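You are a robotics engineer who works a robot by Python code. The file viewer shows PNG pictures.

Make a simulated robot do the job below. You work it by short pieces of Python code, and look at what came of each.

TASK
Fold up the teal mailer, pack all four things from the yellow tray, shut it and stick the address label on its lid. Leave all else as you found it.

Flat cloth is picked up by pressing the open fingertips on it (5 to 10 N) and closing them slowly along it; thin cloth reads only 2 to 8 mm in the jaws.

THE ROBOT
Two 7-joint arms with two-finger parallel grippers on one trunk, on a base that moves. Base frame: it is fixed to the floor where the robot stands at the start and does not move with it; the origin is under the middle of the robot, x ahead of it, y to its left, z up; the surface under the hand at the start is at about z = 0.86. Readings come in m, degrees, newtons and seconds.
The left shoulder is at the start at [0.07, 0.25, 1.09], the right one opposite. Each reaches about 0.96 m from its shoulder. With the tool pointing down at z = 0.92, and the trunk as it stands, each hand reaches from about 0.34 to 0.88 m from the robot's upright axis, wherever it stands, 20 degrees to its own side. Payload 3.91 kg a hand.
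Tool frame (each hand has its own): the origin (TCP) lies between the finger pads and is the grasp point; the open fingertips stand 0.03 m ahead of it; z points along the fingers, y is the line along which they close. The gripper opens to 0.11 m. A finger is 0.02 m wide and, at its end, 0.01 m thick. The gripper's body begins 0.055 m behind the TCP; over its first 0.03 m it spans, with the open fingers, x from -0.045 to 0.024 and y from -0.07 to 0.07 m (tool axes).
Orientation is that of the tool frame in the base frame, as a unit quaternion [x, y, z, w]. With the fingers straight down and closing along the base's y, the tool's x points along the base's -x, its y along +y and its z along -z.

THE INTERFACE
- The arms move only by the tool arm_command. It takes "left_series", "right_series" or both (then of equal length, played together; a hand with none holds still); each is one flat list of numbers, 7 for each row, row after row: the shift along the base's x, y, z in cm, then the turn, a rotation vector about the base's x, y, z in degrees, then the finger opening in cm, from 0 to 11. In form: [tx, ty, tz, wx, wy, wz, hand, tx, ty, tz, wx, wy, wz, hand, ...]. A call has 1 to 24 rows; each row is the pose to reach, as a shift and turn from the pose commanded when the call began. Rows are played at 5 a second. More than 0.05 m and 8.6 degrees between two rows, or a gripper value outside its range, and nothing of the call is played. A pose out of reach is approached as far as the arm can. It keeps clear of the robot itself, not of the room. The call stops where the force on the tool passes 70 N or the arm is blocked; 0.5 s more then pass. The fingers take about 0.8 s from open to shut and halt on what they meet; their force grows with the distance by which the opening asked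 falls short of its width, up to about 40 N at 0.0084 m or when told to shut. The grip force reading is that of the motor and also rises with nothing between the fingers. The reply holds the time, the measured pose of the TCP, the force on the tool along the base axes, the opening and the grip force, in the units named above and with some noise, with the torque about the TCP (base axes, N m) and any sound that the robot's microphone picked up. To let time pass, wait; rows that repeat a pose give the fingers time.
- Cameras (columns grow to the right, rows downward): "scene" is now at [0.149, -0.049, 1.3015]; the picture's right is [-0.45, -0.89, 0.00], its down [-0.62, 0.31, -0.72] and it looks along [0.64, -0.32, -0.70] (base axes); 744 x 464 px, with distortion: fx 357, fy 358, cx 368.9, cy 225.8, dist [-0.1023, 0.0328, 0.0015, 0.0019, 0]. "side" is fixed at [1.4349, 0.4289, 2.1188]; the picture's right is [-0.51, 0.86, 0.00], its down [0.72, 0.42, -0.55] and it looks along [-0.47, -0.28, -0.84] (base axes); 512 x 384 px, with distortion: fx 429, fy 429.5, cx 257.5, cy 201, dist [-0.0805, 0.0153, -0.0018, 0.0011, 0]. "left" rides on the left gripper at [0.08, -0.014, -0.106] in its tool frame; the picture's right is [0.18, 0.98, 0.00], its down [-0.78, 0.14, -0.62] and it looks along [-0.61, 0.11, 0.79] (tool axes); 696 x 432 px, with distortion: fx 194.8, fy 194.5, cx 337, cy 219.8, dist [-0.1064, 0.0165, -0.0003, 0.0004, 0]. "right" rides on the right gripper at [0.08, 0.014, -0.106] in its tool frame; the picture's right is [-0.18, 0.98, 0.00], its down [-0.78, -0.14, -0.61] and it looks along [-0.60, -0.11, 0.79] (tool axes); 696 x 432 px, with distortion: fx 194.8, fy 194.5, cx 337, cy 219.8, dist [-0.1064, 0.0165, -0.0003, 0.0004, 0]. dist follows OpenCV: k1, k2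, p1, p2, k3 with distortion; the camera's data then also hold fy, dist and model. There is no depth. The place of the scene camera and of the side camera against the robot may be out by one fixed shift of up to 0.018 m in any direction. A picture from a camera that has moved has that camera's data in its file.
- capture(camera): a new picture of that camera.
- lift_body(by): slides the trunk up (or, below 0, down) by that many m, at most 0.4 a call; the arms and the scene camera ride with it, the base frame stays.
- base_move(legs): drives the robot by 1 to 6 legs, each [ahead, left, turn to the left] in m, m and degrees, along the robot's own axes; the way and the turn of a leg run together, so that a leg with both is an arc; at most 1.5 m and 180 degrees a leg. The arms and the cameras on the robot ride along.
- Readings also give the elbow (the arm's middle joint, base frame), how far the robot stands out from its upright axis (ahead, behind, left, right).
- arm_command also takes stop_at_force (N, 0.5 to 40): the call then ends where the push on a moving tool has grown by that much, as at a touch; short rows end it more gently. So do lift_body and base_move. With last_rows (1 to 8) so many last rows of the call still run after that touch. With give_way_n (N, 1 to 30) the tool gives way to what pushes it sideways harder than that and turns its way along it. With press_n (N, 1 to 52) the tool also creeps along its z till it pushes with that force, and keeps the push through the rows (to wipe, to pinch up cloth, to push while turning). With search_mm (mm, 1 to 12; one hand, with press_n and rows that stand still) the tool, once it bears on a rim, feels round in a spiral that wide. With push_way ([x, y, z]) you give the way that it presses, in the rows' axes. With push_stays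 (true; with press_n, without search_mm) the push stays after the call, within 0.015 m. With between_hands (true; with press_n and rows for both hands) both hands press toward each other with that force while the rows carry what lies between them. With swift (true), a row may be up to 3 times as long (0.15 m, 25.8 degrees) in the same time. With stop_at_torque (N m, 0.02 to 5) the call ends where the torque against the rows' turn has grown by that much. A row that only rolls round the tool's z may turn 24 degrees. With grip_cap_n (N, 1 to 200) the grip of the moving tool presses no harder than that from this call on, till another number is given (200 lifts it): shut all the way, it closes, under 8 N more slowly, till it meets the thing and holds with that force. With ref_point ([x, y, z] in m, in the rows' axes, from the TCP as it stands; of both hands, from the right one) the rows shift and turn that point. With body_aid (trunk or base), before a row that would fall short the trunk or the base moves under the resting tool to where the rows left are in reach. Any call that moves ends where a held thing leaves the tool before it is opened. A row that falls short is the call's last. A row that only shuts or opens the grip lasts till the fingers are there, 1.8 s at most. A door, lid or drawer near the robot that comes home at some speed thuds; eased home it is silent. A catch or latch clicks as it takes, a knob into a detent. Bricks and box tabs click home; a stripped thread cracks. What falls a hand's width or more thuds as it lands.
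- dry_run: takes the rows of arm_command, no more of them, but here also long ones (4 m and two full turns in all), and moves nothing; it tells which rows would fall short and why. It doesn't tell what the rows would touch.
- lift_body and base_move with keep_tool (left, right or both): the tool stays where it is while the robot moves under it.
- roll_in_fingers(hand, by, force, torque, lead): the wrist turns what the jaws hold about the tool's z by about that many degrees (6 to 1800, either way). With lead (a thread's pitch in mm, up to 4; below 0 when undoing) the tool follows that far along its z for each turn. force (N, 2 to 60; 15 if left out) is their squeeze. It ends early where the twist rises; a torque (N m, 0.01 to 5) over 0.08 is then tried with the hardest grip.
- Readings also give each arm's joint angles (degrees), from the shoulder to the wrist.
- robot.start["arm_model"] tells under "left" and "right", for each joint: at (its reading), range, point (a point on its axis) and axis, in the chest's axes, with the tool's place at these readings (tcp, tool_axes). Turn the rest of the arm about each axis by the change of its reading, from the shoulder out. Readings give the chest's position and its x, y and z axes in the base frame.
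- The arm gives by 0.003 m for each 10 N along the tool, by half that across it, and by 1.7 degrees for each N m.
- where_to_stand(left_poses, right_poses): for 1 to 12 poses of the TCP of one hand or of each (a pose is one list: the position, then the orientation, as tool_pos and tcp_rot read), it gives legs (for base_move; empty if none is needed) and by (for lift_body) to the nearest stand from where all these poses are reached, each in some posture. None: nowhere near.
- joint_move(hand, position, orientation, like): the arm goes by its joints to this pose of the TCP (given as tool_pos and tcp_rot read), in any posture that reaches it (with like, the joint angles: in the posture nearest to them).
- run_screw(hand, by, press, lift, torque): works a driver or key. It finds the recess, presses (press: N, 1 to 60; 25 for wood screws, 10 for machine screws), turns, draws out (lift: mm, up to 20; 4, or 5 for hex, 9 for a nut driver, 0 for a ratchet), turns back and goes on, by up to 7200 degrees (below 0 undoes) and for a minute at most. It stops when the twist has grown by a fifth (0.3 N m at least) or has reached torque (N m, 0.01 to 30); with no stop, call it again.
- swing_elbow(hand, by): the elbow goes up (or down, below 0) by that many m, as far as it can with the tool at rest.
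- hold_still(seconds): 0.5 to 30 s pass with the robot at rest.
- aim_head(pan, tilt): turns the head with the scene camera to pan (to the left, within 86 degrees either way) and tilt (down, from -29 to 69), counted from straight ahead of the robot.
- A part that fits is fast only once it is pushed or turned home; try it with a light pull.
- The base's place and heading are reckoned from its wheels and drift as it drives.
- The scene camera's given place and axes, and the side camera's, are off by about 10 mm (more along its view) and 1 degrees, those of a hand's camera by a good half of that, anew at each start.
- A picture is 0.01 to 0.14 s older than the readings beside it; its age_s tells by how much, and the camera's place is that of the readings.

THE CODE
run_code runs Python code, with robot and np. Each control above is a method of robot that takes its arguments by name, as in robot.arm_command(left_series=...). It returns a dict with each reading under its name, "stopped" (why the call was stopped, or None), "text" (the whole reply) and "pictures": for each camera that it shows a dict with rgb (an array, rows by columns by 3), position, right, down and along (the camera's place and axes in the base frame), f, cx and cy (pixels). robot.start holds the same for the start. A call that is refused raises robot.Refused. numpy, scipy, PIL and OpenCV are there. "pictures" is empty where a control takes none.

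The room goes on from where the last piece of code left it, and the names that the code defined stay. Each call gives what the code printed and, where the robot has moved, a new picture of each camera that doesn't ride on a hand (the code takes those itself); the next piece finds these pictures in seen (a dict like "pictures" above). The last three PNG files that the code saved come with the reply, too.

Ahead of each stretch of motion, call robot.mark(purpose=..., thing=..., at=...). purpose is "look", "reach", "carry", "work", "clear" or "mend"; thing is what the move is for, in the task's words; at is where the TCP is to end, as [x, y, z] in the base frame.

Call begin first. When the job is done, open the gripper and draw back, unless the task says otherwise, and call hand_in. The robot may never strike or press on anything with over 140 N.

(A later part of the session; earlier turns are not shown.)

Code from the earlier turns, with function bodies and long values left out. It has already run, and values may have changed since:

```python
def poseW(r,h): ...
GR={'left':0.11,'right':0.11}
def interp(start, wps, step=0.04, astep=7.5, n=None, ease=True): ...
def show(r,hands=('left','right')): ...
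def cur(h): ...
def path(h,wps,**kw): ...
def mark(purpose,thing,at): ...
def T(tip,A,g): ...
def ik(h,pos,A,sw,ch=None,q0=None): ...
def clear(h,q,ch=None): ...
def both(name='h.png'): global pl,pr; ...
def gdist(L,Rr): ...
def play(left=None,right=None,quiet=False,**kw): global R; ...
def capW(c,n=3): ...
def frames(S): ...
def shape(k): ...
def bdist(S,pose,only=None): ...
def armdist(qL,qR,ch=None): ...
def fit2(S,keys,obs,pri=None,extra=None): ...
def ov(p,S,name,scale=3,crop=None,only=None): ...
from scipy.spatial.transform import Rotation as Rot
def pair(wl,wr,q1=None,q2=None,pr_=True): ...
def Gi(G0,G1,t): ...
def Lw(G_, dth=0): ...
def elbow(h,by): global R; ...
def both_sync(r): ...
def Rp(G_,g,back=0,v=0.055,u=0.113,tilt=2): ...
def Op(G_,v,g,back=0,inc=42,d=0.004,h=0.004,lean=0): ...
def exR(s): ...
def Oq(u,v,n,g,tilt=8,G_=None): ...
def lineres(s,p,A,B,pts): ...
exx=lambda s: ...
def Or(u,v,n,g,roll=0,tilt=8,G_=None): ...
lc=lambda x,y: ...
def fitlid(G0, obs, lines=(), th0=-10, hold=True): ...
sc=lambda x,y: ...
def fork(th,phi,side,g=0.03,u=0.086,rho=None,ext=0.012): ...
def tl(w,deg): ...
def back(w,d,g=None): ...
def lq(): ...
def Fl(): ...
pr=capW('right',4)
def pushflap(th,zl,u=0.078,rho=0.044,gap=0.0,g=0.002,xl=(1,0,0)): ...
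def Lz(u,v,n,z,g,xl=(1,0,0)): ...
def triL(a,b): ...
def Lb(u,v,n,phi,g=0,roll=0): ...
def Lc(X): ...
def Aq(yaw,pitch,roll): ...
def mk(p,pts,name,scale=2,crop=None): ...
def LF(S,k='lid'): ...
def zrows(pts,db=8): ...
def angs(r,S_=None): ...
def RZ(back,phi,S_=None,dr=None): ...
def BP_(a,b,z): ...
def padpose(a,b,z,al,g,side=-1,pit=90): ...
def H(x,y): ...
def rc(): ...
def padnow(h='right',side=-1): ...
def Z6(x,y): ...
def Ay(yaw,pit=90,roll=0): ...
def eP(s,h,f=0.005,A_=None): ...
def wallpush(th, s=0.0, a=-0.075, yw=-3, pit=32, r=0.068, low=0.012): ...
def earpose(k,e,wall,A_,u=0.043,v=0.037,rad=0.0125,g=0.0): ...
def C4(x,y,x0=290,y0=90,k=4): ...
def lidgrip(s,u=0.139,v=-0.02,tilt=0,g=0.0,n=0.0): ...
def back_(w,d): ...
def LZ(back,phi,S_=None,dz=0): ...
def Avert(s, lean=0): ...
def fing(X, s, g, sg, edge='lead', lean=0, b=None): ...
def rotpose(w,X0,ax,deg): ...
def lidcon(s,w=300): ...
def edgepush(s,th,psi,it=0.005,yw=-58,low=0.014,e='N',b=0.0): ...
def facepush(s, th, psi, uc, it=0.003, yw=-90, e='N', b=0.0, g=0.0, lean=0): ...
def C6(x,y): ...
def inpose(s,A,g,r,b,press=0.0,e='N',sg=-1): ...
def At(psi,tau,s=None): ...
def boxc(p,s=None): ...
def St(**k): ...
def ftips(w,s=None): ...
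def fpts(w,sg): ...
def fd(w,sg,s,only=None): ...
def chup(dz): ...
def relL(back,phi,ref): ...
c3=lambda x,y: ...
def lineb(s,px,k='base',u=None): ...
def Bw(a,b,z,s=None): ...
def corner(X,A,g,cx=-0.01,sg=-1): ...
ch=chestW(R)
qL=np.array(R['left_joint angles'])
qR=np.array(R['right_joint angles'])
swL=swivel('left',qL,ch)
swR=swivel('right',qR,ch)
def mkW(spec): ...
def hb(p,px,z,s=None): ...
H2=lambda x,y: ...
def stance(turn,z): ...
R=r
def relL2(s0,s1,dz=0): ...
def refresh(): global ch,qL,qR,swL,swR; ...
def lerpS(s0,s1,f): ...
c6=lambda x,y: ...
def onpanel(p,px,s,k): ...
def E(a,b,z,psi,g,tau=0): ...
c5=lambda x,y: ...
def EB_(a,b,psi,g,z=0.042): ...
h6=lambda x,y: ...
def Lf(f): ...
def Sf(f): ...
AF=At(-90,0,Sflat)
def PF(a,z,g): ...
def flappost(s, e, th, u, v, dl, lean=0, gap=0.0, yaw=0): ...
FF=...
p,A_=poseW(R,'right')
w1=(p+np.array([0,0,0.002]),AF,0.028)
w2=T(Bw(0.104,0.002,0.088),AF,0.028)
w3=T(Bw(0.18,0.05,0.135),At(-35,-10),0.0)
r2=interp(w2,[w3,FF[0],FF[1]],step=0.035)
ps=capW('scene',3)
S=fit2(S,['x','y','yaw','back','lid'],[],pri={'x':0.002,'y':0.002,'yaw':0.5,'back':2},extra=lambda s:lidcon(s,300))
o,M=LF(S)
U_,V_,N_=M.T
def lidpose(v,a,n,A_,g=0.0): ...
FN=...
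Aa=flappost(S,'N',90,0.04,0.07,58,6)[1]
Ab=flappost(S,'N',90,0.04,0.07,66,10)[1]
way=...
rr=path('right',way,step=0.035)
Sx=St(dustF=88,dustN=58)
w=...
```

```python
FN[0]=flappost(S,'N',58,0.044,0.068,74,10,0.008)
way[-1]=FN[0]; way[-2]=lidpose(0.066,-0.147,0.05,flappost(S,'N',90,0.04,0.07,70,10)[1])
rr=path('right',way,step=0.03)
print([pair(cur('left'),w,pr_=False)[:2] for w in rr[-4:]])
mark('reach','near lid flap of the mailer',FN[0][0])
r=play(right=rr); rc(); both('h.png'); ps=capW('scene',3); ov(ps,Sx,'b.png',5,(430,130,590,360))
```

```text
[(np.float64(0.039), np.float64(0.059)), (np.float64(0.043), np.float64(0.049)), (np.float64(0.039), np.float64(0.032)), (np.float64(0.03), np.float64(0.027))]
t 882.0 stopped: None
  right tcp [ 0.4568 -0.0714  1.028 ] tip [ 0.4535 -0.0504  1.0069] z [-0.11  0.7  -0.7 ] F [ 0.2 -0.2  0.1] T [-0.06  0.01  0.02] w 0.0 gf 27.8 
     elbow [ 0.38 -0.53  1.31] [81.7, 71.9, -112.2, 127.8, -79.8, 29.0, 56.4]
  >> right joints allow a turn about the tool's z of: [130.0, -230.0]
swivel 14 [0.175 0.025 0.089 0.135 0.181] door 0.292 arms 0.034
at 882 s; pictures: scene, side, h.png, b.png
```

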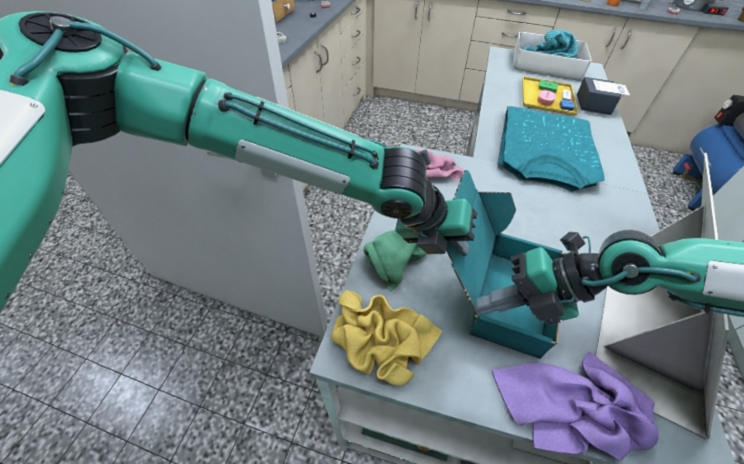

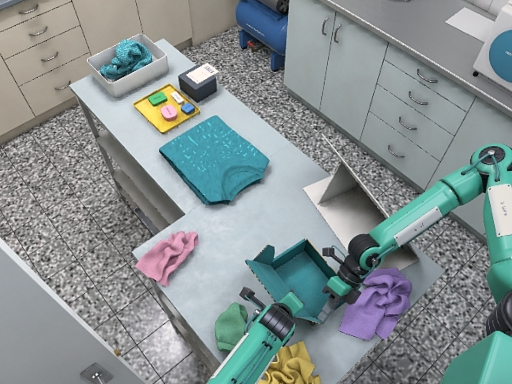

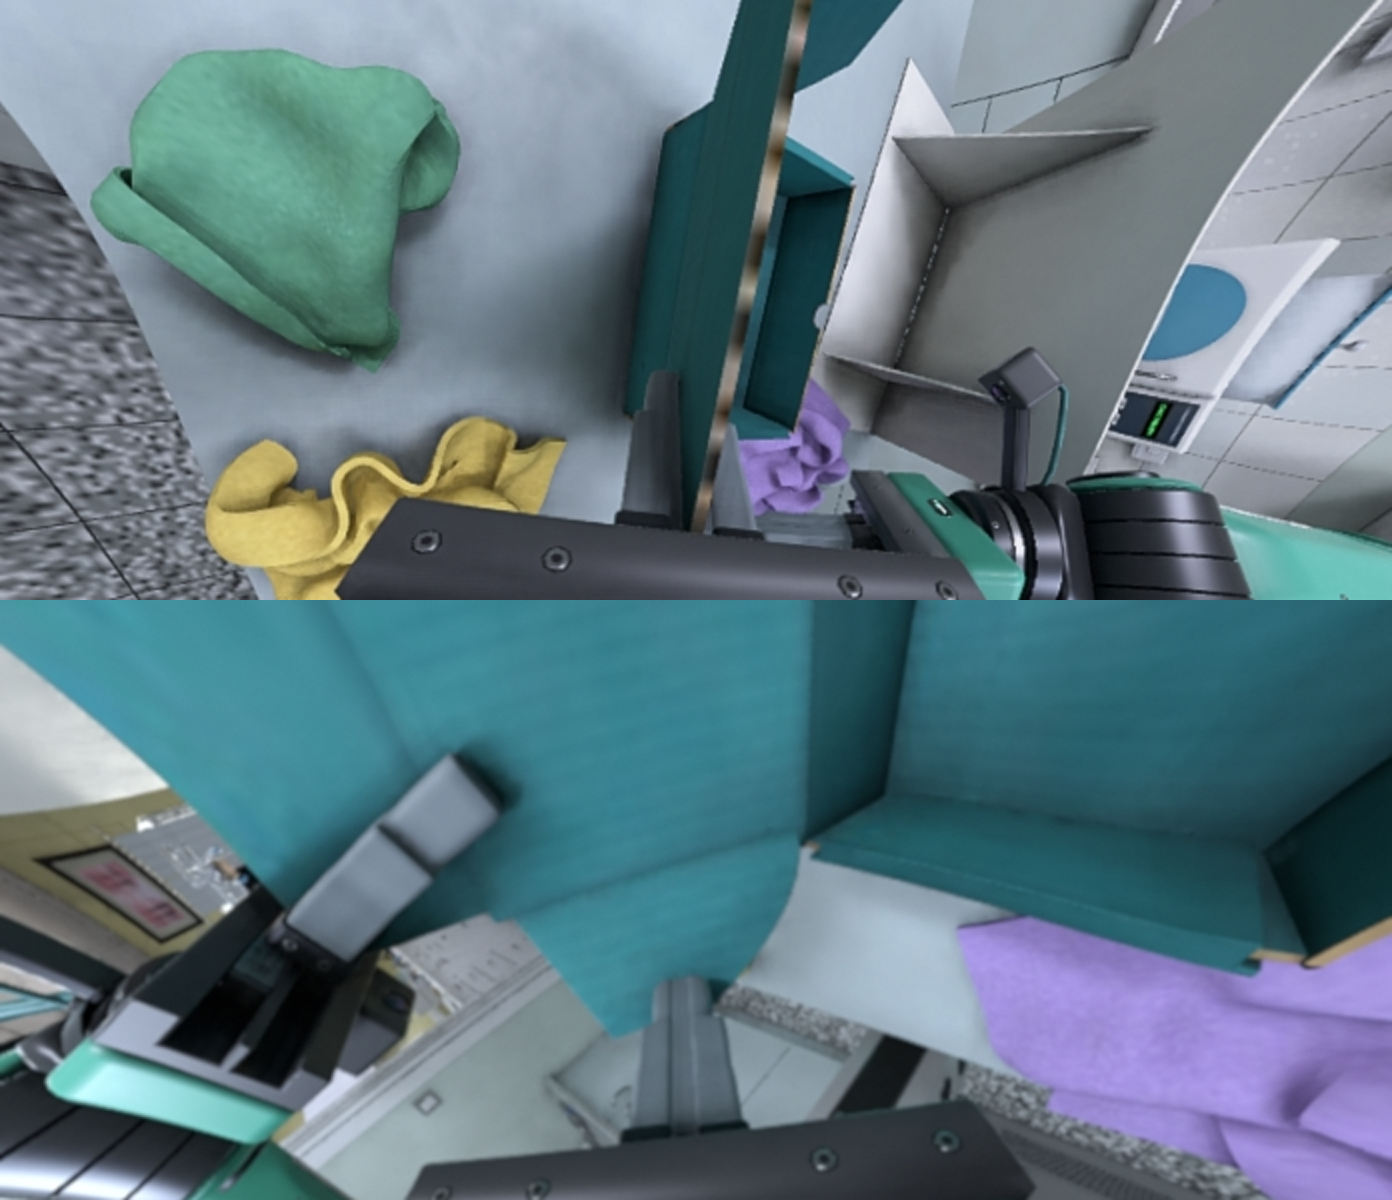

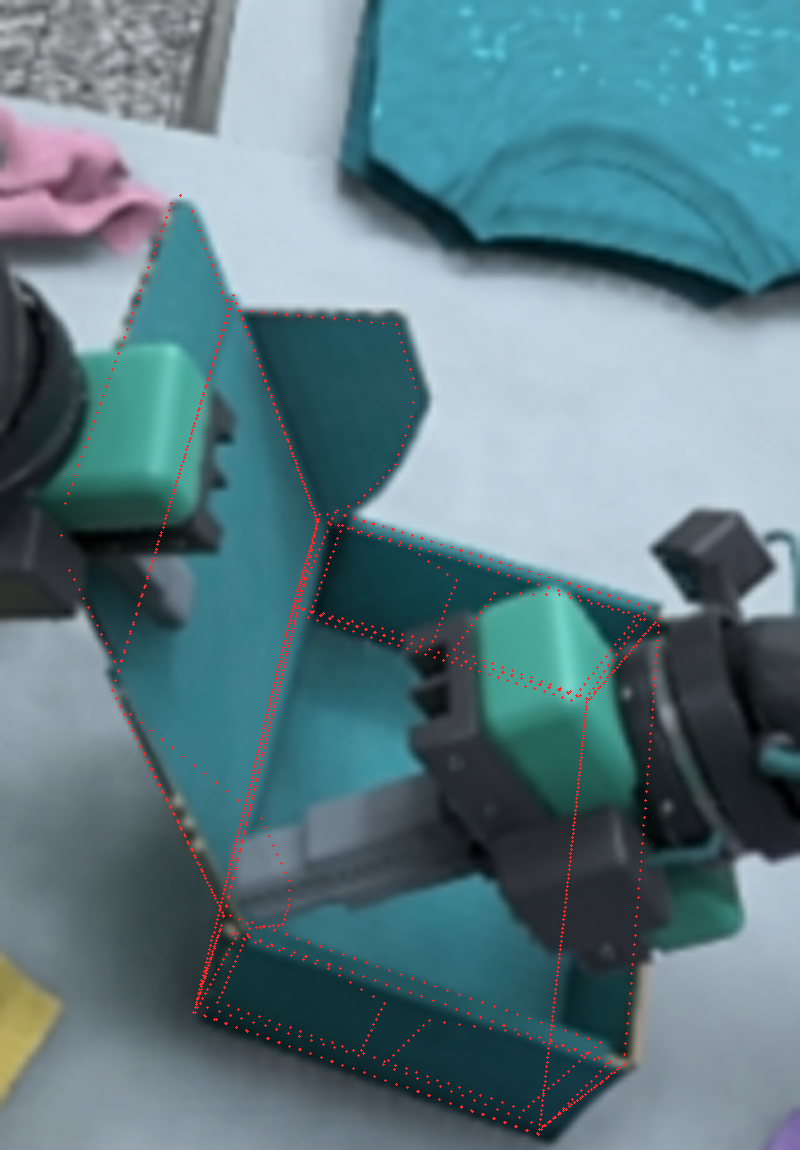

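```python
SH_=shape('dustN'); print(SH_)
for th in (25,32,40):
    print(th,[onpanel(pr,H(*q),St(dustN=th),'dustN') for q in [(615,1036),(520,920),(750,965),(795,880)]])
print([onpanel(ps,C4(*q,430,130,5),St(dustF=87),'dustF') for q in [(402,316),(431,398),(400,465),(360,505)]])
refresh()
for dl,lean in [(72,-20),(68,-28),(75,-28)]:
  for th,gap in ((42,0.01),(90,0)):
    w=flappost(S,'N',th,0.047,0.068,dl,lean,gap); print(dl,lean,th,(M.T@(w[0]+0.03*w[1][:,2]-o)).round(3),bdist(St(dustN=th,dustF=87),w)[0],end=' '); pair(cur('left'),w)
```

```text
[(0, 0.002), (0.02, 0.01), (0.04, 0.03), (0.052, 0.055), (0.057, 0.07), (0.057, 0.103), (0, 0.12)]
25 [array([0.0575, 0.1022]), array([0.0012, 0.1199]), array([0.0478, 0.0375]), array([0.0193, 0.0098])]
32 [array([0.0556, 0.1018]), array([0.0012, 0.1199]), array([0.0465, 0.0395]), array([0.0192, 0.011 ])]
40 [array([0.0545, 0.1014]), array([0.0012, 0.1198]), array([0.046 , 0.0416]), array([0.0195, 0.0124])]
[array([0.0599, 0.1055]), array([0.0613, 0.0625]), array([0.0414, 0.0283]), array([0.0201, 0.0076])]
72 -20 42 [ 0.074 -0.151  0.018] 0.006 [  95.    8. -115.  100.   77.  -31.  -99.] 0.0 [  45.   68.  -84.  143. -164.   48.  122.] 0.045 arm 0.047 g 0.036 door 0.292 board 0.029
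72 -20 90 [ 0.067 -0.109  0.044] 0.002 [  95.    8. -115.  100.   77.  -31.  -99.] 0.0 [  76.   73. -114.  139. -163.   37.  129.] 0.0 arm 0.043 g 0.039 door 0.292 board 0.03
68 -28 42 [ 0.074 -0.15   0.016] 0.007 [  95.    8. -115.  100.   77.  -31.  -99.] 0.0 [   4.   52.  -39.  144. -164.   66.   97.] 0.416 arm 0.046 g 0.043 door 0.292 board 0.069
68 -28 90 [ 0.067 -0.109  0.043] 0.002 [  95.    8. -115.  100.   77.  -31.  -99.] 0.0 [  32.   69.  -67.  142. -164.   54.  116.] 0.081 arm 0.039 g 0.032 door 0.292 board 0.029
75 -28 42 [ 0.073 -0.15   0.017] 0.008 [  95.    8. -115.  100.   77.  -31.  -99.] 0.0 [  -9.   48.  -28.  144. -164.   57.   92.] 0.216 arm 0.059 g 0.048 door 0.292 board 0.092
75 -28 90 [ 0.067 -0.109  0.043] 0.001 [  95.    8. -115.  100.   77.  -31.  -99.] 0.0 [   6.   66.  -42.  141. -164.   47.  109.] 0.077 arm 0.051 g 0.045 door 0.292 board 0.036
at 882 s; pictures: none, as the robot has not moved
```

```python
A4=flappost(S,'N',90,0.04,0.07,72,4)[1]
print((M.T@(cur('right')[0]+0.03*cur('right')[1][:,2]-o)).round(3))
way=[lidpose(0.068,-0.135,0.058,cur('right')[1]),lidpose(0.07,-0.170,0.060,A4),lidpose(0.072,-0.170,0.022,A4)]
for w in way: pair(cur('left'),w)
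rr=path('right',way[:1],n=2)+interp(way[0],way[1:2],n=3)+interp(way[1],way[2:],n=3)
mark('mend','near lid flap of the mailer',way[-1][0])
r=play(right=rr); rc(); both('h.png'); ps=capW('scene',3); ov(ps,St(dustN=42,dustF=87),'b.png',5,(430,130,590,360))
```

```text
[ 0.073 -0.14   0.032]
[  95.    8. -115.  100.   77.  -31.  -99.] 0.0 [  82.   76. -111.  128.  -74.   32.   50.] 0.0 arm 0.054 g 0.056 door 0.292 board 0.022
[  95.    8. -115.  100.   77.  -31.  -99.] 0.0 [  83.   78. -114.  137. -102.   29.   75.] 0.0 arm 0.064 g 0.055 door 0.292 board 0.033
[  95.    8. -115.  100.   77.  -31.  -99.] 0.0 [  81.   70. -115.  135. -112.   27.   88.] 0.0 arm 0.036 g 0.023 door 0.292 board 0.029
t 884.1 stopped: None
  right tcp [ 0.4251 -0.0586  1.0235] tip [ 0.4249 -0.0382  1.0015] z [-0.01  0.68 -0.73] F [ 0.3 -0.3  0.2] T [-0.03  0.01  0.  ] w 0.0 gf 28.4 
     elbow [ 0.39 -0.53  1.3 ] [80.9, 71.0, -114.5, 135.5, -112.0, 27.3, 87.4]
  >> right joints allow a turn about the tool's z of: [90.0, -280.0]
swivel 14 [0.168 0.029 0.101 0.15  0.183] door 0.291 arms 0.038
at 884 s; pictures: scene, side, h.png, b.png
```

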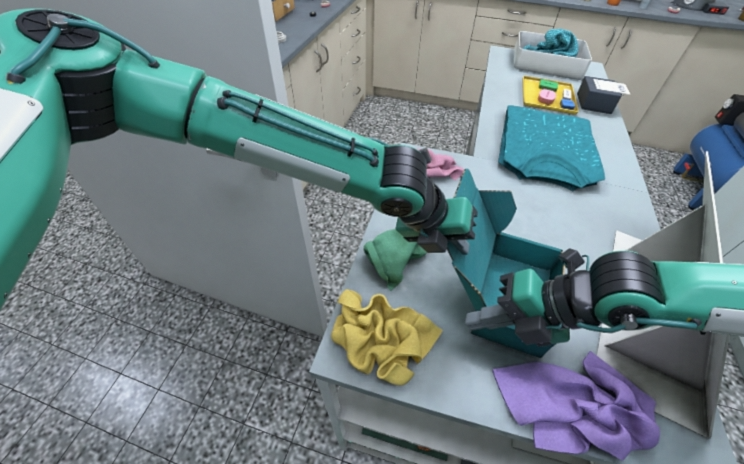

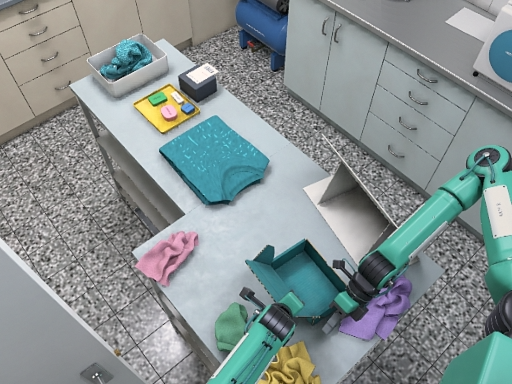

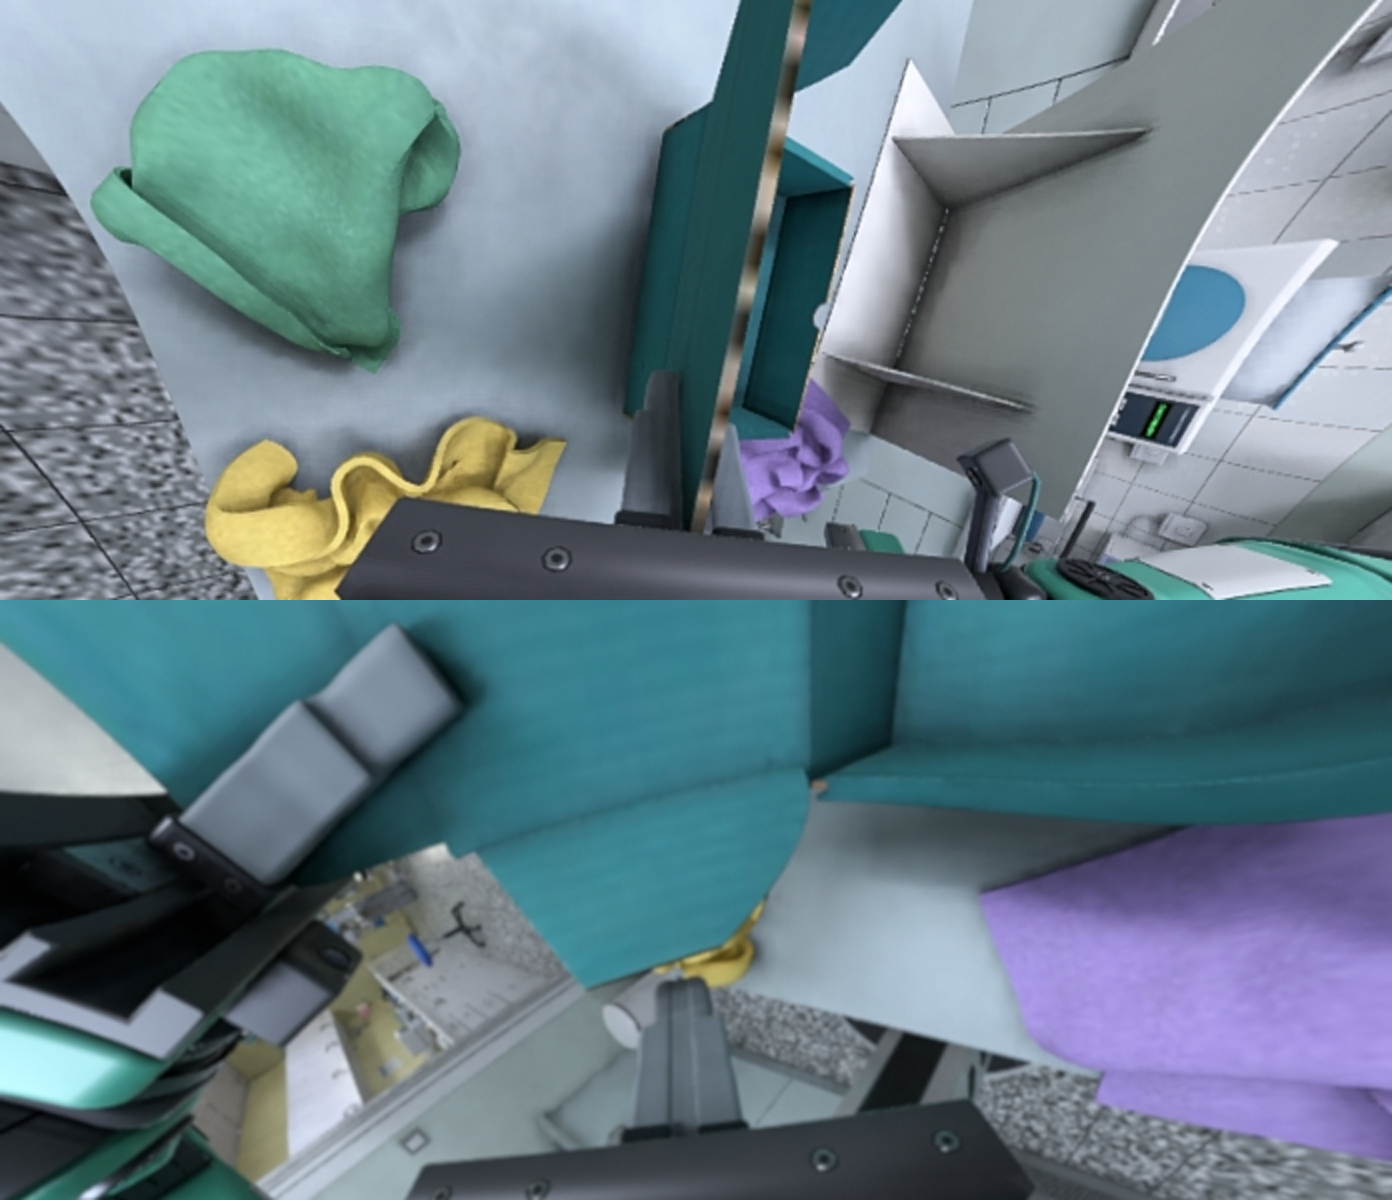

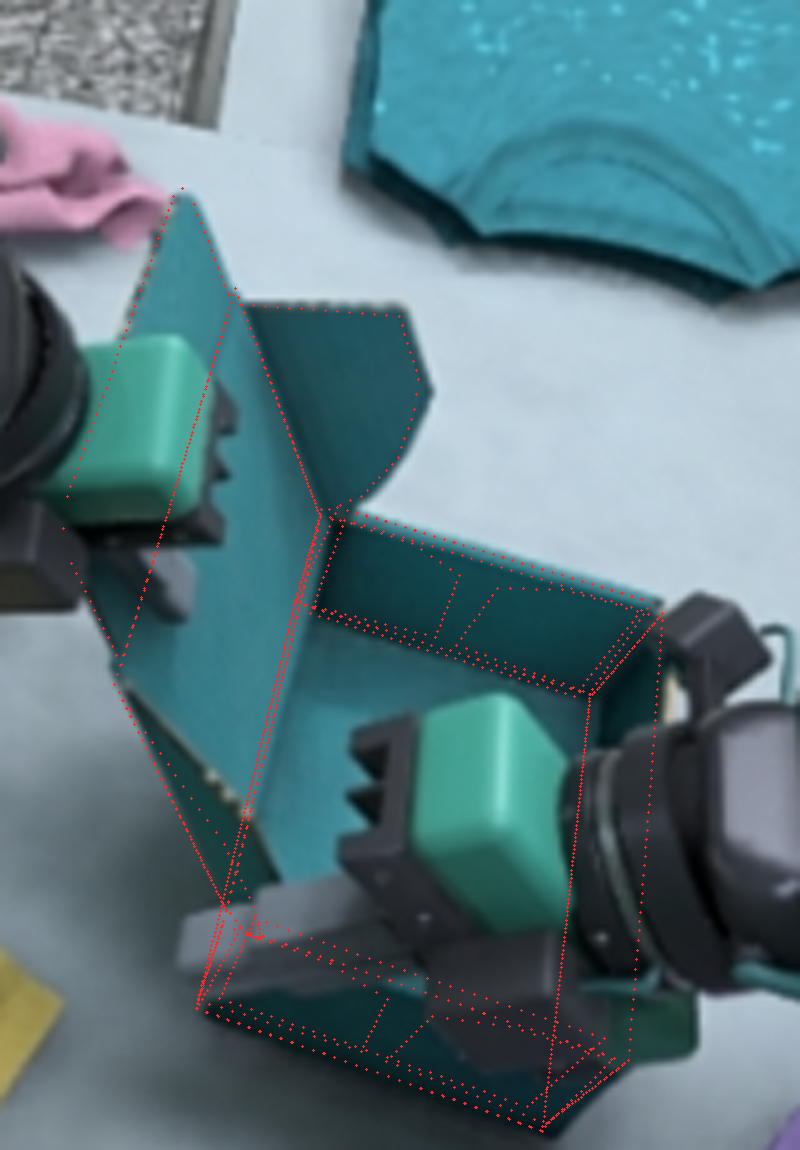

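```python
A8=flappost(S,'N',90,0.04,0.07,72,7)[1]
way=[lidpose(0.072,-0.149,0.027,A4),lidpose(0.072,-0.128,0.038,A4),lidpose(0.071,-0.109,0.042,A8),flappost(S,'N',125,0.042,0.072,72,9)]
fin=[flappost(S,'N',143,0.042,0.072,72,9),flappost(S,'N',161,0.042,0.072,72,9)]
for w in way+fin: pair(cur('left'),w)
mark('work','near lid flap of the mailer',fin[-1][0])
r=play(right=path('right',way+fin,step=0.012)+[fin[-1]]); show(R,('left',)); rc(); both('h.png'); ps=capW('scene',3); ov(ps,St(dustN=160,dustF=87),'b.png',5,(430,130,590,360))
```

```text
[  95.    8. -115.  100.   77.  -31.  -99.] 0.0 [  82.   71. -114.  132. -104.   27.   80.] 0.0 arm 0.03 g 0.023 door 0.291 board 0.026
[  95.    8. -115.  100.   77.  -31.  -99.] 0.0 [  83.   73. -114.  130.  -95.   28.   71.] 0.0 arm 0.032 g 0.034 door 0.291 board 0.028
[  95.    8. -115.  100.   77.  -31.  -99.] 0.0 [  84.   72. -113.  125.  -81.   31.   58.] 0.0 arm 0.033 g 0.04 door 0.291 board 0.03
[  95.    8. -115.  100.   77.  -31.  -99.] 0.0 [  83.   70. -111.  120.  -72.   33.   49.] 0.0 arm 0.036 g 0.034 door 0.291 board 0.027
[  95.    8. -115.  100.   77.  -31.  -99.] 0.0 [  82.   69. -110.  118.  -70.   33.   48.] 0.0 arm 0.033 g 0.03 door 0.291 board 0.026
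[  95.    8. -115.  100.   77.  -31.  -99.] 0.0 [  82.   67. -110.  116.  -70.   33.   48.] 0.0 arm 0.028 g 0.027 door 0.291 board 0.025
t 886.6 stopped: None
  right tcp [ 0.5275 -0.0688  1.0148] tip [ 0.5246 -0.0485  0.9928] z [-0.09  0.67 -0.73] F [-0.9 -0.3  0.4] T [-0.01  0.03  0.02] w 0.0 gf 27.6 
     elbow [ 0.41 -0.51  1.3 ] [83.7, 66.9, -111.6, 116.7, -69.9, 32.3, 47.7]
  >> right joints allow a turn about the tool's z of: [150.0, -220.0]
t 886.6 stopped: None
  left tcp [0.5357 0.0073 1.0498] tip [ 0.5441 -0.0079  1.0253] z [ 0.28 -0.51 -0.82] F [-0.2  0.4  3. ] T [-0.16  0.11 -0.02] w 0.0023 gf 40.0 
     elbow [0.36 0.42 1.36] [95.4, 8.8, -115.1, 100.4, 77.1, -31.0, -98.3]
  >> right joints allow a turn about the tool's z of: [150.0, -220.0]
swivel 14 [0.157 0.029 0.108 0.155 0.2  ] door 0.292 arms 0.03
at 887 s; pictures: scene, side, h.png, b.png
```

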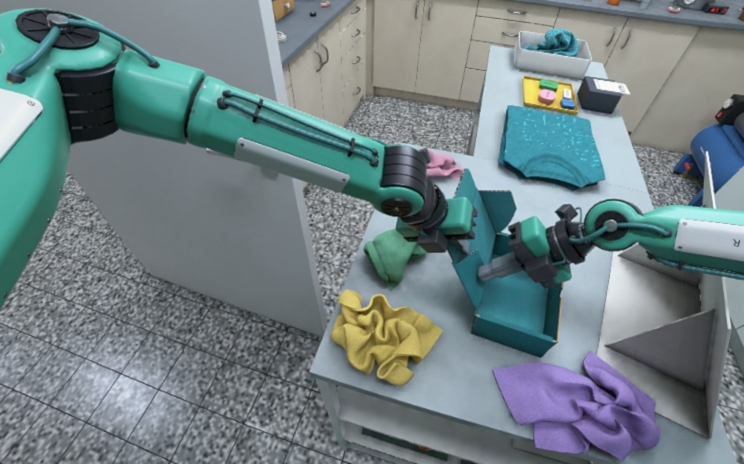

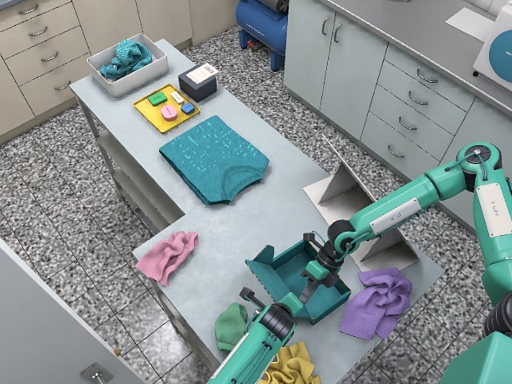

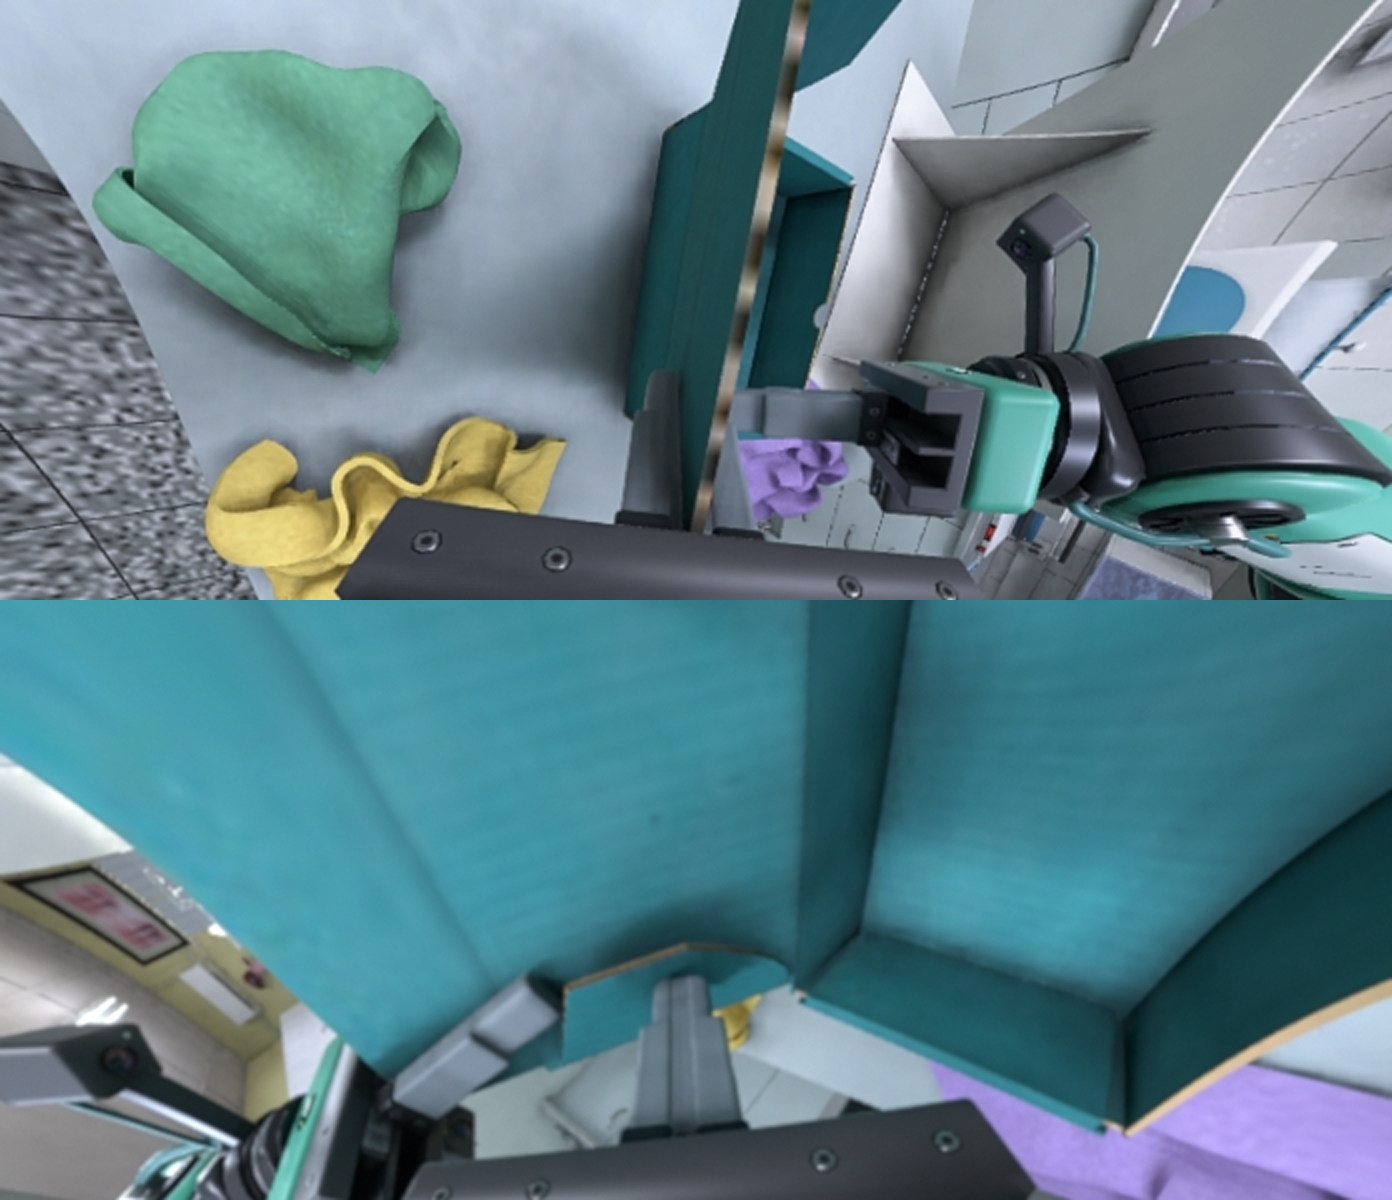

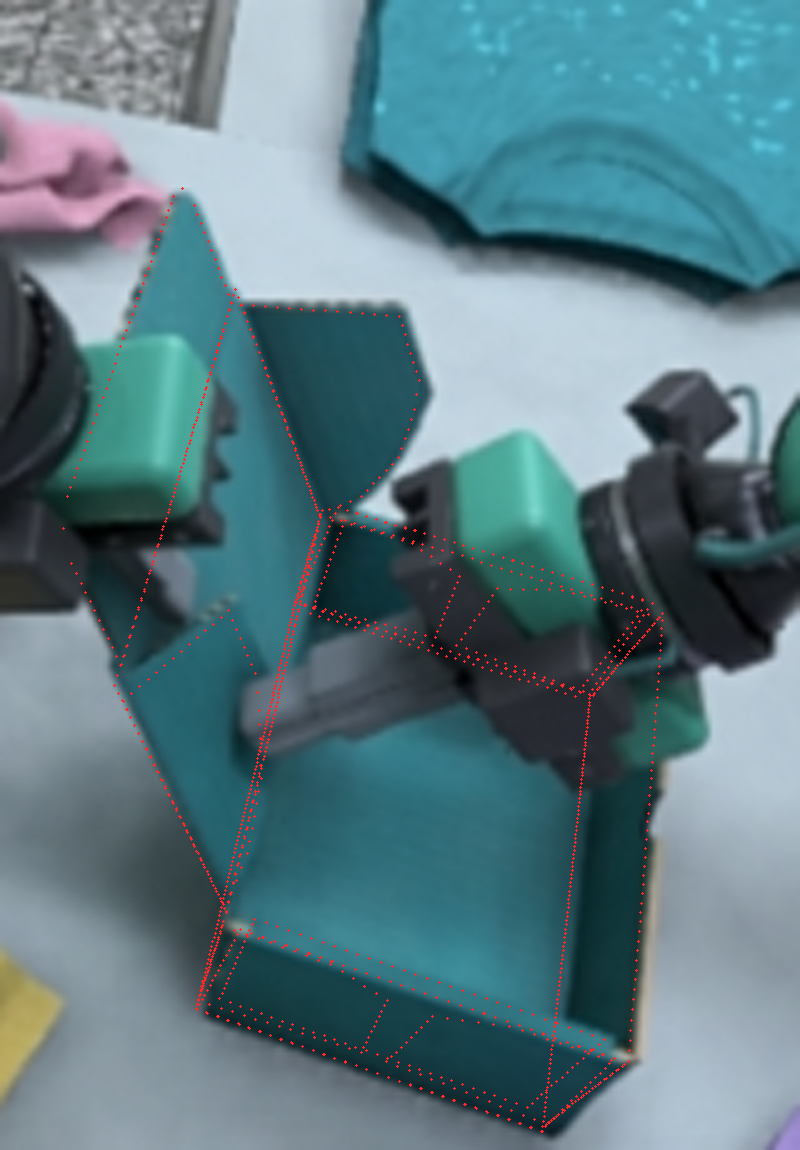

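```python
S=fit2(S,['x','y','yaw','back','lid'],[],pri={'x':0.002,'y':0.002,'yaw':0.5,'back':2},extra=lambda s:lidcon(s,300))
S.update(dustN=87,dustF=87)
o,M=LF(S); U_,V_,N_=M.T
pL,AL_=poseW(R,'left'); pG=pL+U_*0.027
ot,Mt=LF(S,'tuck'); relpT=Mt.T@(pG-ot); relAT=Mt.T@AL_
print('tip on tuck',relpT+0.03*relAT[:,2],relAT.round(2))
def LT_(phi,tau,s=None,g=0.0):
    s=dict(s or S); s.update(lid=phi-s['back'],tuck=tau); ot,Mt=LF(s,'tuck'); return (ot+Mt@relpT,Mt@relAT,g)
pin=T(Bw(0.062,-0.025,0.0015),At(0,6),0.0)
refresh(); q=qL.copy()
for phi,tau in [(60,0),(54,20),(48,40),(44,60),(41,80),(40,100)]:
    w=LT_(phi,tau); s=St(lid=phi-S['back'],tuck=tau)
    for sw in (swL,):
        q,e=ik('left',w[0],w[1],sw,ch,q); q2,e2=ik('right',pin[0],pin[1],swR,ch,qR)
        print(phi,tau,w[0].round(3),w[1][:,2].round(2),q.round(0),round(e,2),'arms',armdist(q,q2),gdist(w,pin),'box',bdist(s,w,['lid','dustN','dustF','topN','front','back'])[0],clear('left',q))
print(q2.round(0),clear('right',q2),bdist(S,pin,['front','innF','dustF','lid','topF']),swL,robot.start['arm_model']['left']['range'])
```

```text
{'x': 0.5851, 'y': -0.1438, 'yaw': -5.2812, 'back': 85.0383, 'lid': -24.5039}
res [ 0.2  0.1  0.2 -0.1 -0.3 -0.2 -0.3  0.1  1.5 -0.8]
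tip on tuck [ 0.0125 -0.0533 -0.0028] [[ 0.33  0.01 -0.94]
 [ 0.94 -0.02  0.33]
 [ 0.01  1.    0.02]]
60 0 [0.537 0.022 1.073] [ 0.28 -0.51 -0.81] [  97.   11. -114.  101.   82.  -31. -102.] 0.0 arms 0.176 0.126 box 0.009 (array([0.686, 0.407, 0.376, 0.326, 0.415]), np.float64(0.289))
54 20 [0.537 0.024 1.07 ] [ 0.3 -0.3 -0.9] [  98.    7. -113.  100.   78.  -46. -100.] 0.0 arms 0.16 0.13 box 0.009 (array([0.677, 0.374, 0.354, 0.306, 0.391]), np.float64(0.295))
48 40 [0.537 0.025 1.064] [ 0.32 -0.08 -0.94] [  98.    1. -112.   98.   76.  -60. -100.] 0.0 arms 0.142 0.118 box 0.009 (array([0.659, 0.333, 0.328, 0.284, 0.362]), np.float64(0.291))
44 60 [0.537 0.02  1.057] [ 0.35  0.18 -0.92] [  97.   -6. -111.   93.   73.  -76. -102.] 0.0 arms 0.119 0.095 box 0.009 (array([0.623, 0.278, 0.287, 0.257, 0.321]), np.float64(0.291))
41 80 [0.536 0.013 1.049] [ 0.37  0.44 -0.82] [  94.  -14. -113.   86.   70.  -91. -105.] 0.0 arms 0.09 0.064 box 0.009 (array([0.567, 0.216, 0.226, 0.235, 0.276]), np.float64(0.306))
40 100 [0.535 0.004 1.039] [ 0.39  0.68 -0.62] [  89.  -23. -117.   76.   64. -107. -111.] 0.0 arms 0.043 0.014 box 0.007 (array([0.498, 0.152, 0.162, 0.222, 0.232]), np.float64(0.34))
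[  72.   57. -104.   93.  -99.   57.   61.] (array([ 0.098, -0.011,  0.133,  0.123,  0.196]), np.float64(0.53)) (0.015, array([ 0.664, -0.224,  0.928])) 20.776659668059594 [[-66.0, 170.0], [-23.0, 147.0], [-147.0, 147.0], [2.0, 144.0], [-164.0, 164.0], [-115.0, 115.0], [-172.0, 172.0]]
at 887 s; pictures: none, as the robot has not moved
```

```python
def Alean(psi,tau,lean):
    b=frames(S)['base'][2]; return Rot.from_rotvec(b*np.radians(lean)).as_matrix()@At(psi,tau)
for phi,tau in [(38,88),(34,92)]:
  w=LT_(phi,tau); q,e=ik('left',w[0],w[1],swL,ch,qL); print('L',phi,tau,q.round(0),round(e,2))
  for a,b,ta,le in [(0.07,-0.005,0,8),(0.072,-0.02,0,10),(0.068,-0.035,-5,8)]:
    pin=T(Bw(a,b,0.0015),Alean(0,ta,le),0.0)
    for sw in (14,35):
        q2,e2=ik('right',pin[0],pin[1],sw,ch,qR)
        print('  ',a,b,ta,le,sw,q2.round(0),'board',clear('right',q2)[0].min(),'arms',armdist(q,q2),gdist(w,pin),bdist(S,pin,['front','innF','dustF','lid','topF','back'])[0])
```

```text
L 38 88 [  92.  -16. -114.   84.   68.  -95. -106.] 0.0
   0.07 -0.005 0 8 14 [  74.   49. -104.   84.  -91.   67.   57.] board 0.011 arms 0.072 0.043 0.001
   0.07 -0.005 0 8 35 [  91.   43. -133.   84.  -75.   53.   55.] board 0.062 arms 0.068 0.043 0.001
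   0.072 -0.02 0 10 14 [  73.   50. -103.   82.  -89.   69.   54.] board 0.005 arms 0.087 0.06 0.004
   0.072 -0.02 0 10 35 [  90.   44. -132.   82.  -72.   55.   51.] board 0.053 arms 0.084 0.06 0.004
   0.068 -0.035 -5 8 14 [  74.   50. -104.   84.  -94.   71.   58.] board 0.006 arms 0.078 0.046 0.007
   0.068 -0.035 -5 8 35 [  91.   44. -133.   84.  -79.   57.   57.] board 0.055 arms 0.075 0.046 0.007
L 34 92 [  92.  -16. -115.   84.   68.  -95. -106.] 0.0
   0.07 -0.005 0 8 14 [  74.   49. -104.   84.  -91.   67.   57.] board 0.011 arms 0.073 0.045 0.001
   0.07 -0.005 0 8 35 [  91.   43. -133.   84.  -75.   53.   55.] board 0.062 arms 0.07 0.045 0.001
   0.072 -0.02 0 10 14 [  73.   50. -103.   82.  -89.   69.   54.] board 0.005 arms 0.089 0.062 0.004
   0.072 -0.02 0 10 35 [  90.   44. -132.   82.  -72.   55.   51.] board 0.053 arms 0.086 0.062 0.004
   0.068 -0.035 -5 8 14 [  74.   50. -104.   84.  -94.   71.   58.] board 0.006 arms 0.078 0.049 0.007
   0.068 -0.035 -5 8 35 [  91.   44. -133.   84.  -79.   57.   57.] board 0.055 arms 0.076 0.049 0.007
at 887 s; pictures: none, as the robot has not moved
```

```python
Ap=Alean(0,0,10); pin=T(Bw(0.060,-0.018,0.0035),Ap,0.0); above=T(Bw(0.055,-0.018,0.085),Ap,0.0)
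c=cur('right'); w1=(c[0]+N_*0.058+V_*0.01,c[1],0.0)
rr=path('right',[w1,above],step=0.03); refresh()
print([pair(cur('left'),w,pr_=False)[:2] for w in rr[::2]],[bdist(S,w)[0] for w in rr[2::2]],bdist(S,pin,['front','innF','dustF','lid','topF','back']))
mark('reach','floor of the mailer',pin[0])
r=play(right=rr); rc()
elbow('right',0.07); rc()
r=play(right=path('right',[(pin[0]+np.array([0,0,0.006]),Ap,0.0)],n=5)); rc()
r=play(right=[cur('right')]*3,press_n=12,push_way=[0,0,-1],push_stays=True); show(R,('left',)); rc(); both('h.png')
ps=capW('scene',3); ov(ps,S,'b.png',5,(430,130,590,360))
```

```text
[(0.032, np.float64(0.029)), (0.07, np.float64(0.036)), (0.082, np.float64(0.05)), (0.087, np.float64(0.057)), (0.097, np.float64(0.058))] [0.045, 0.07, 0.046, 0.014] (0.002, array([ 0.692, -0.099,  0.984]))
t 888.8 stopped: None
  right tcp [ 0.6448 -0.1684  0.9738] tip [ 0.6394 -0.168   0.9443] z [-0.18  0.01 -0.98] F [-0.1  0.4  0. ] T [0.   0.03 0.03] w 0.0 gf 27.9 
     elbow [ 0.48 -0.44  1.33] [91.9, 52.7, -118.3, 92.7, -80.6, 68.2, 58.3]
  >> right joints allow a turn about the tool's z of: [120.0, -230.0]
swivel 21 [0.141 0.074 0.16  0.129 0.198] door 0.292 arms 0.133
elbow [ 0.494 -0.389  1.402] None
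swivel 39 [0.185 0.11  0.159 0.128 0.197] door 0.293 arms 0.133
t 891.5 stopped: None
  right tcp [ 0.648  -0.1669  0.9025] tip [ 0.6429 -0.1664  0.8729] z [-0.17  0.02 -0.99] F [-0.   0.4  0.1] T [-0.03 -0.01  0.01] w 0.0 gf 27.8 
     elbow [ 0.5  -0.4   1.32] [91.1, 46.5, -129.2, 86.9, -76.4, 56.7, 55.0]
  >> right joints allow a turn about the tool's z of: [120.0, -220.0]
swivel 31 [0.124 0.05  0.164 0.152 0.213] door 0.293 arms 0.16
t 892.3 stopped: None
  right tcp [ 0.6472 -0.1665  0.894 ] tip [ 0.6422 -0.166   0.8644] z [-0.17  0.02 -0.99] F [-2.5  0.5 12.9] T [-0.03  0.02  0.01] w 0.0 gf 27.8 
     elbow [ 0.5  -0.4   1.31] [90.0, 46.0, -129.1, 85.9, -76.4, 56.0, 54.6]
  >> right joints allow a turn about the tool's z of: [120.0, -220.0]
t 892.3 stopped: None
  left tcp [0.5347 0.0072 1.0504] tip [ 0.5432 -0.008   1.026 ] z [ 0.28 -0.51 -0.81] F [ 2.5 -1.4  0.2] T [-0.26  0.2   0.02] w 0.0023 gf 40.0 
     elbow [0.36 0.42 1.36] [95.6, 8.9, -114.7, 100.4, 77.6, -31.2, -98.6]
  >> right joints allow a turn about the tool's z of: [120.0, -220.0]
swivel 32 [0.121 0.047 0.164 0.149 0.211] door 0.294 arms 0.161
at 892 s; pictures: scene, side, h.png, b.png
```

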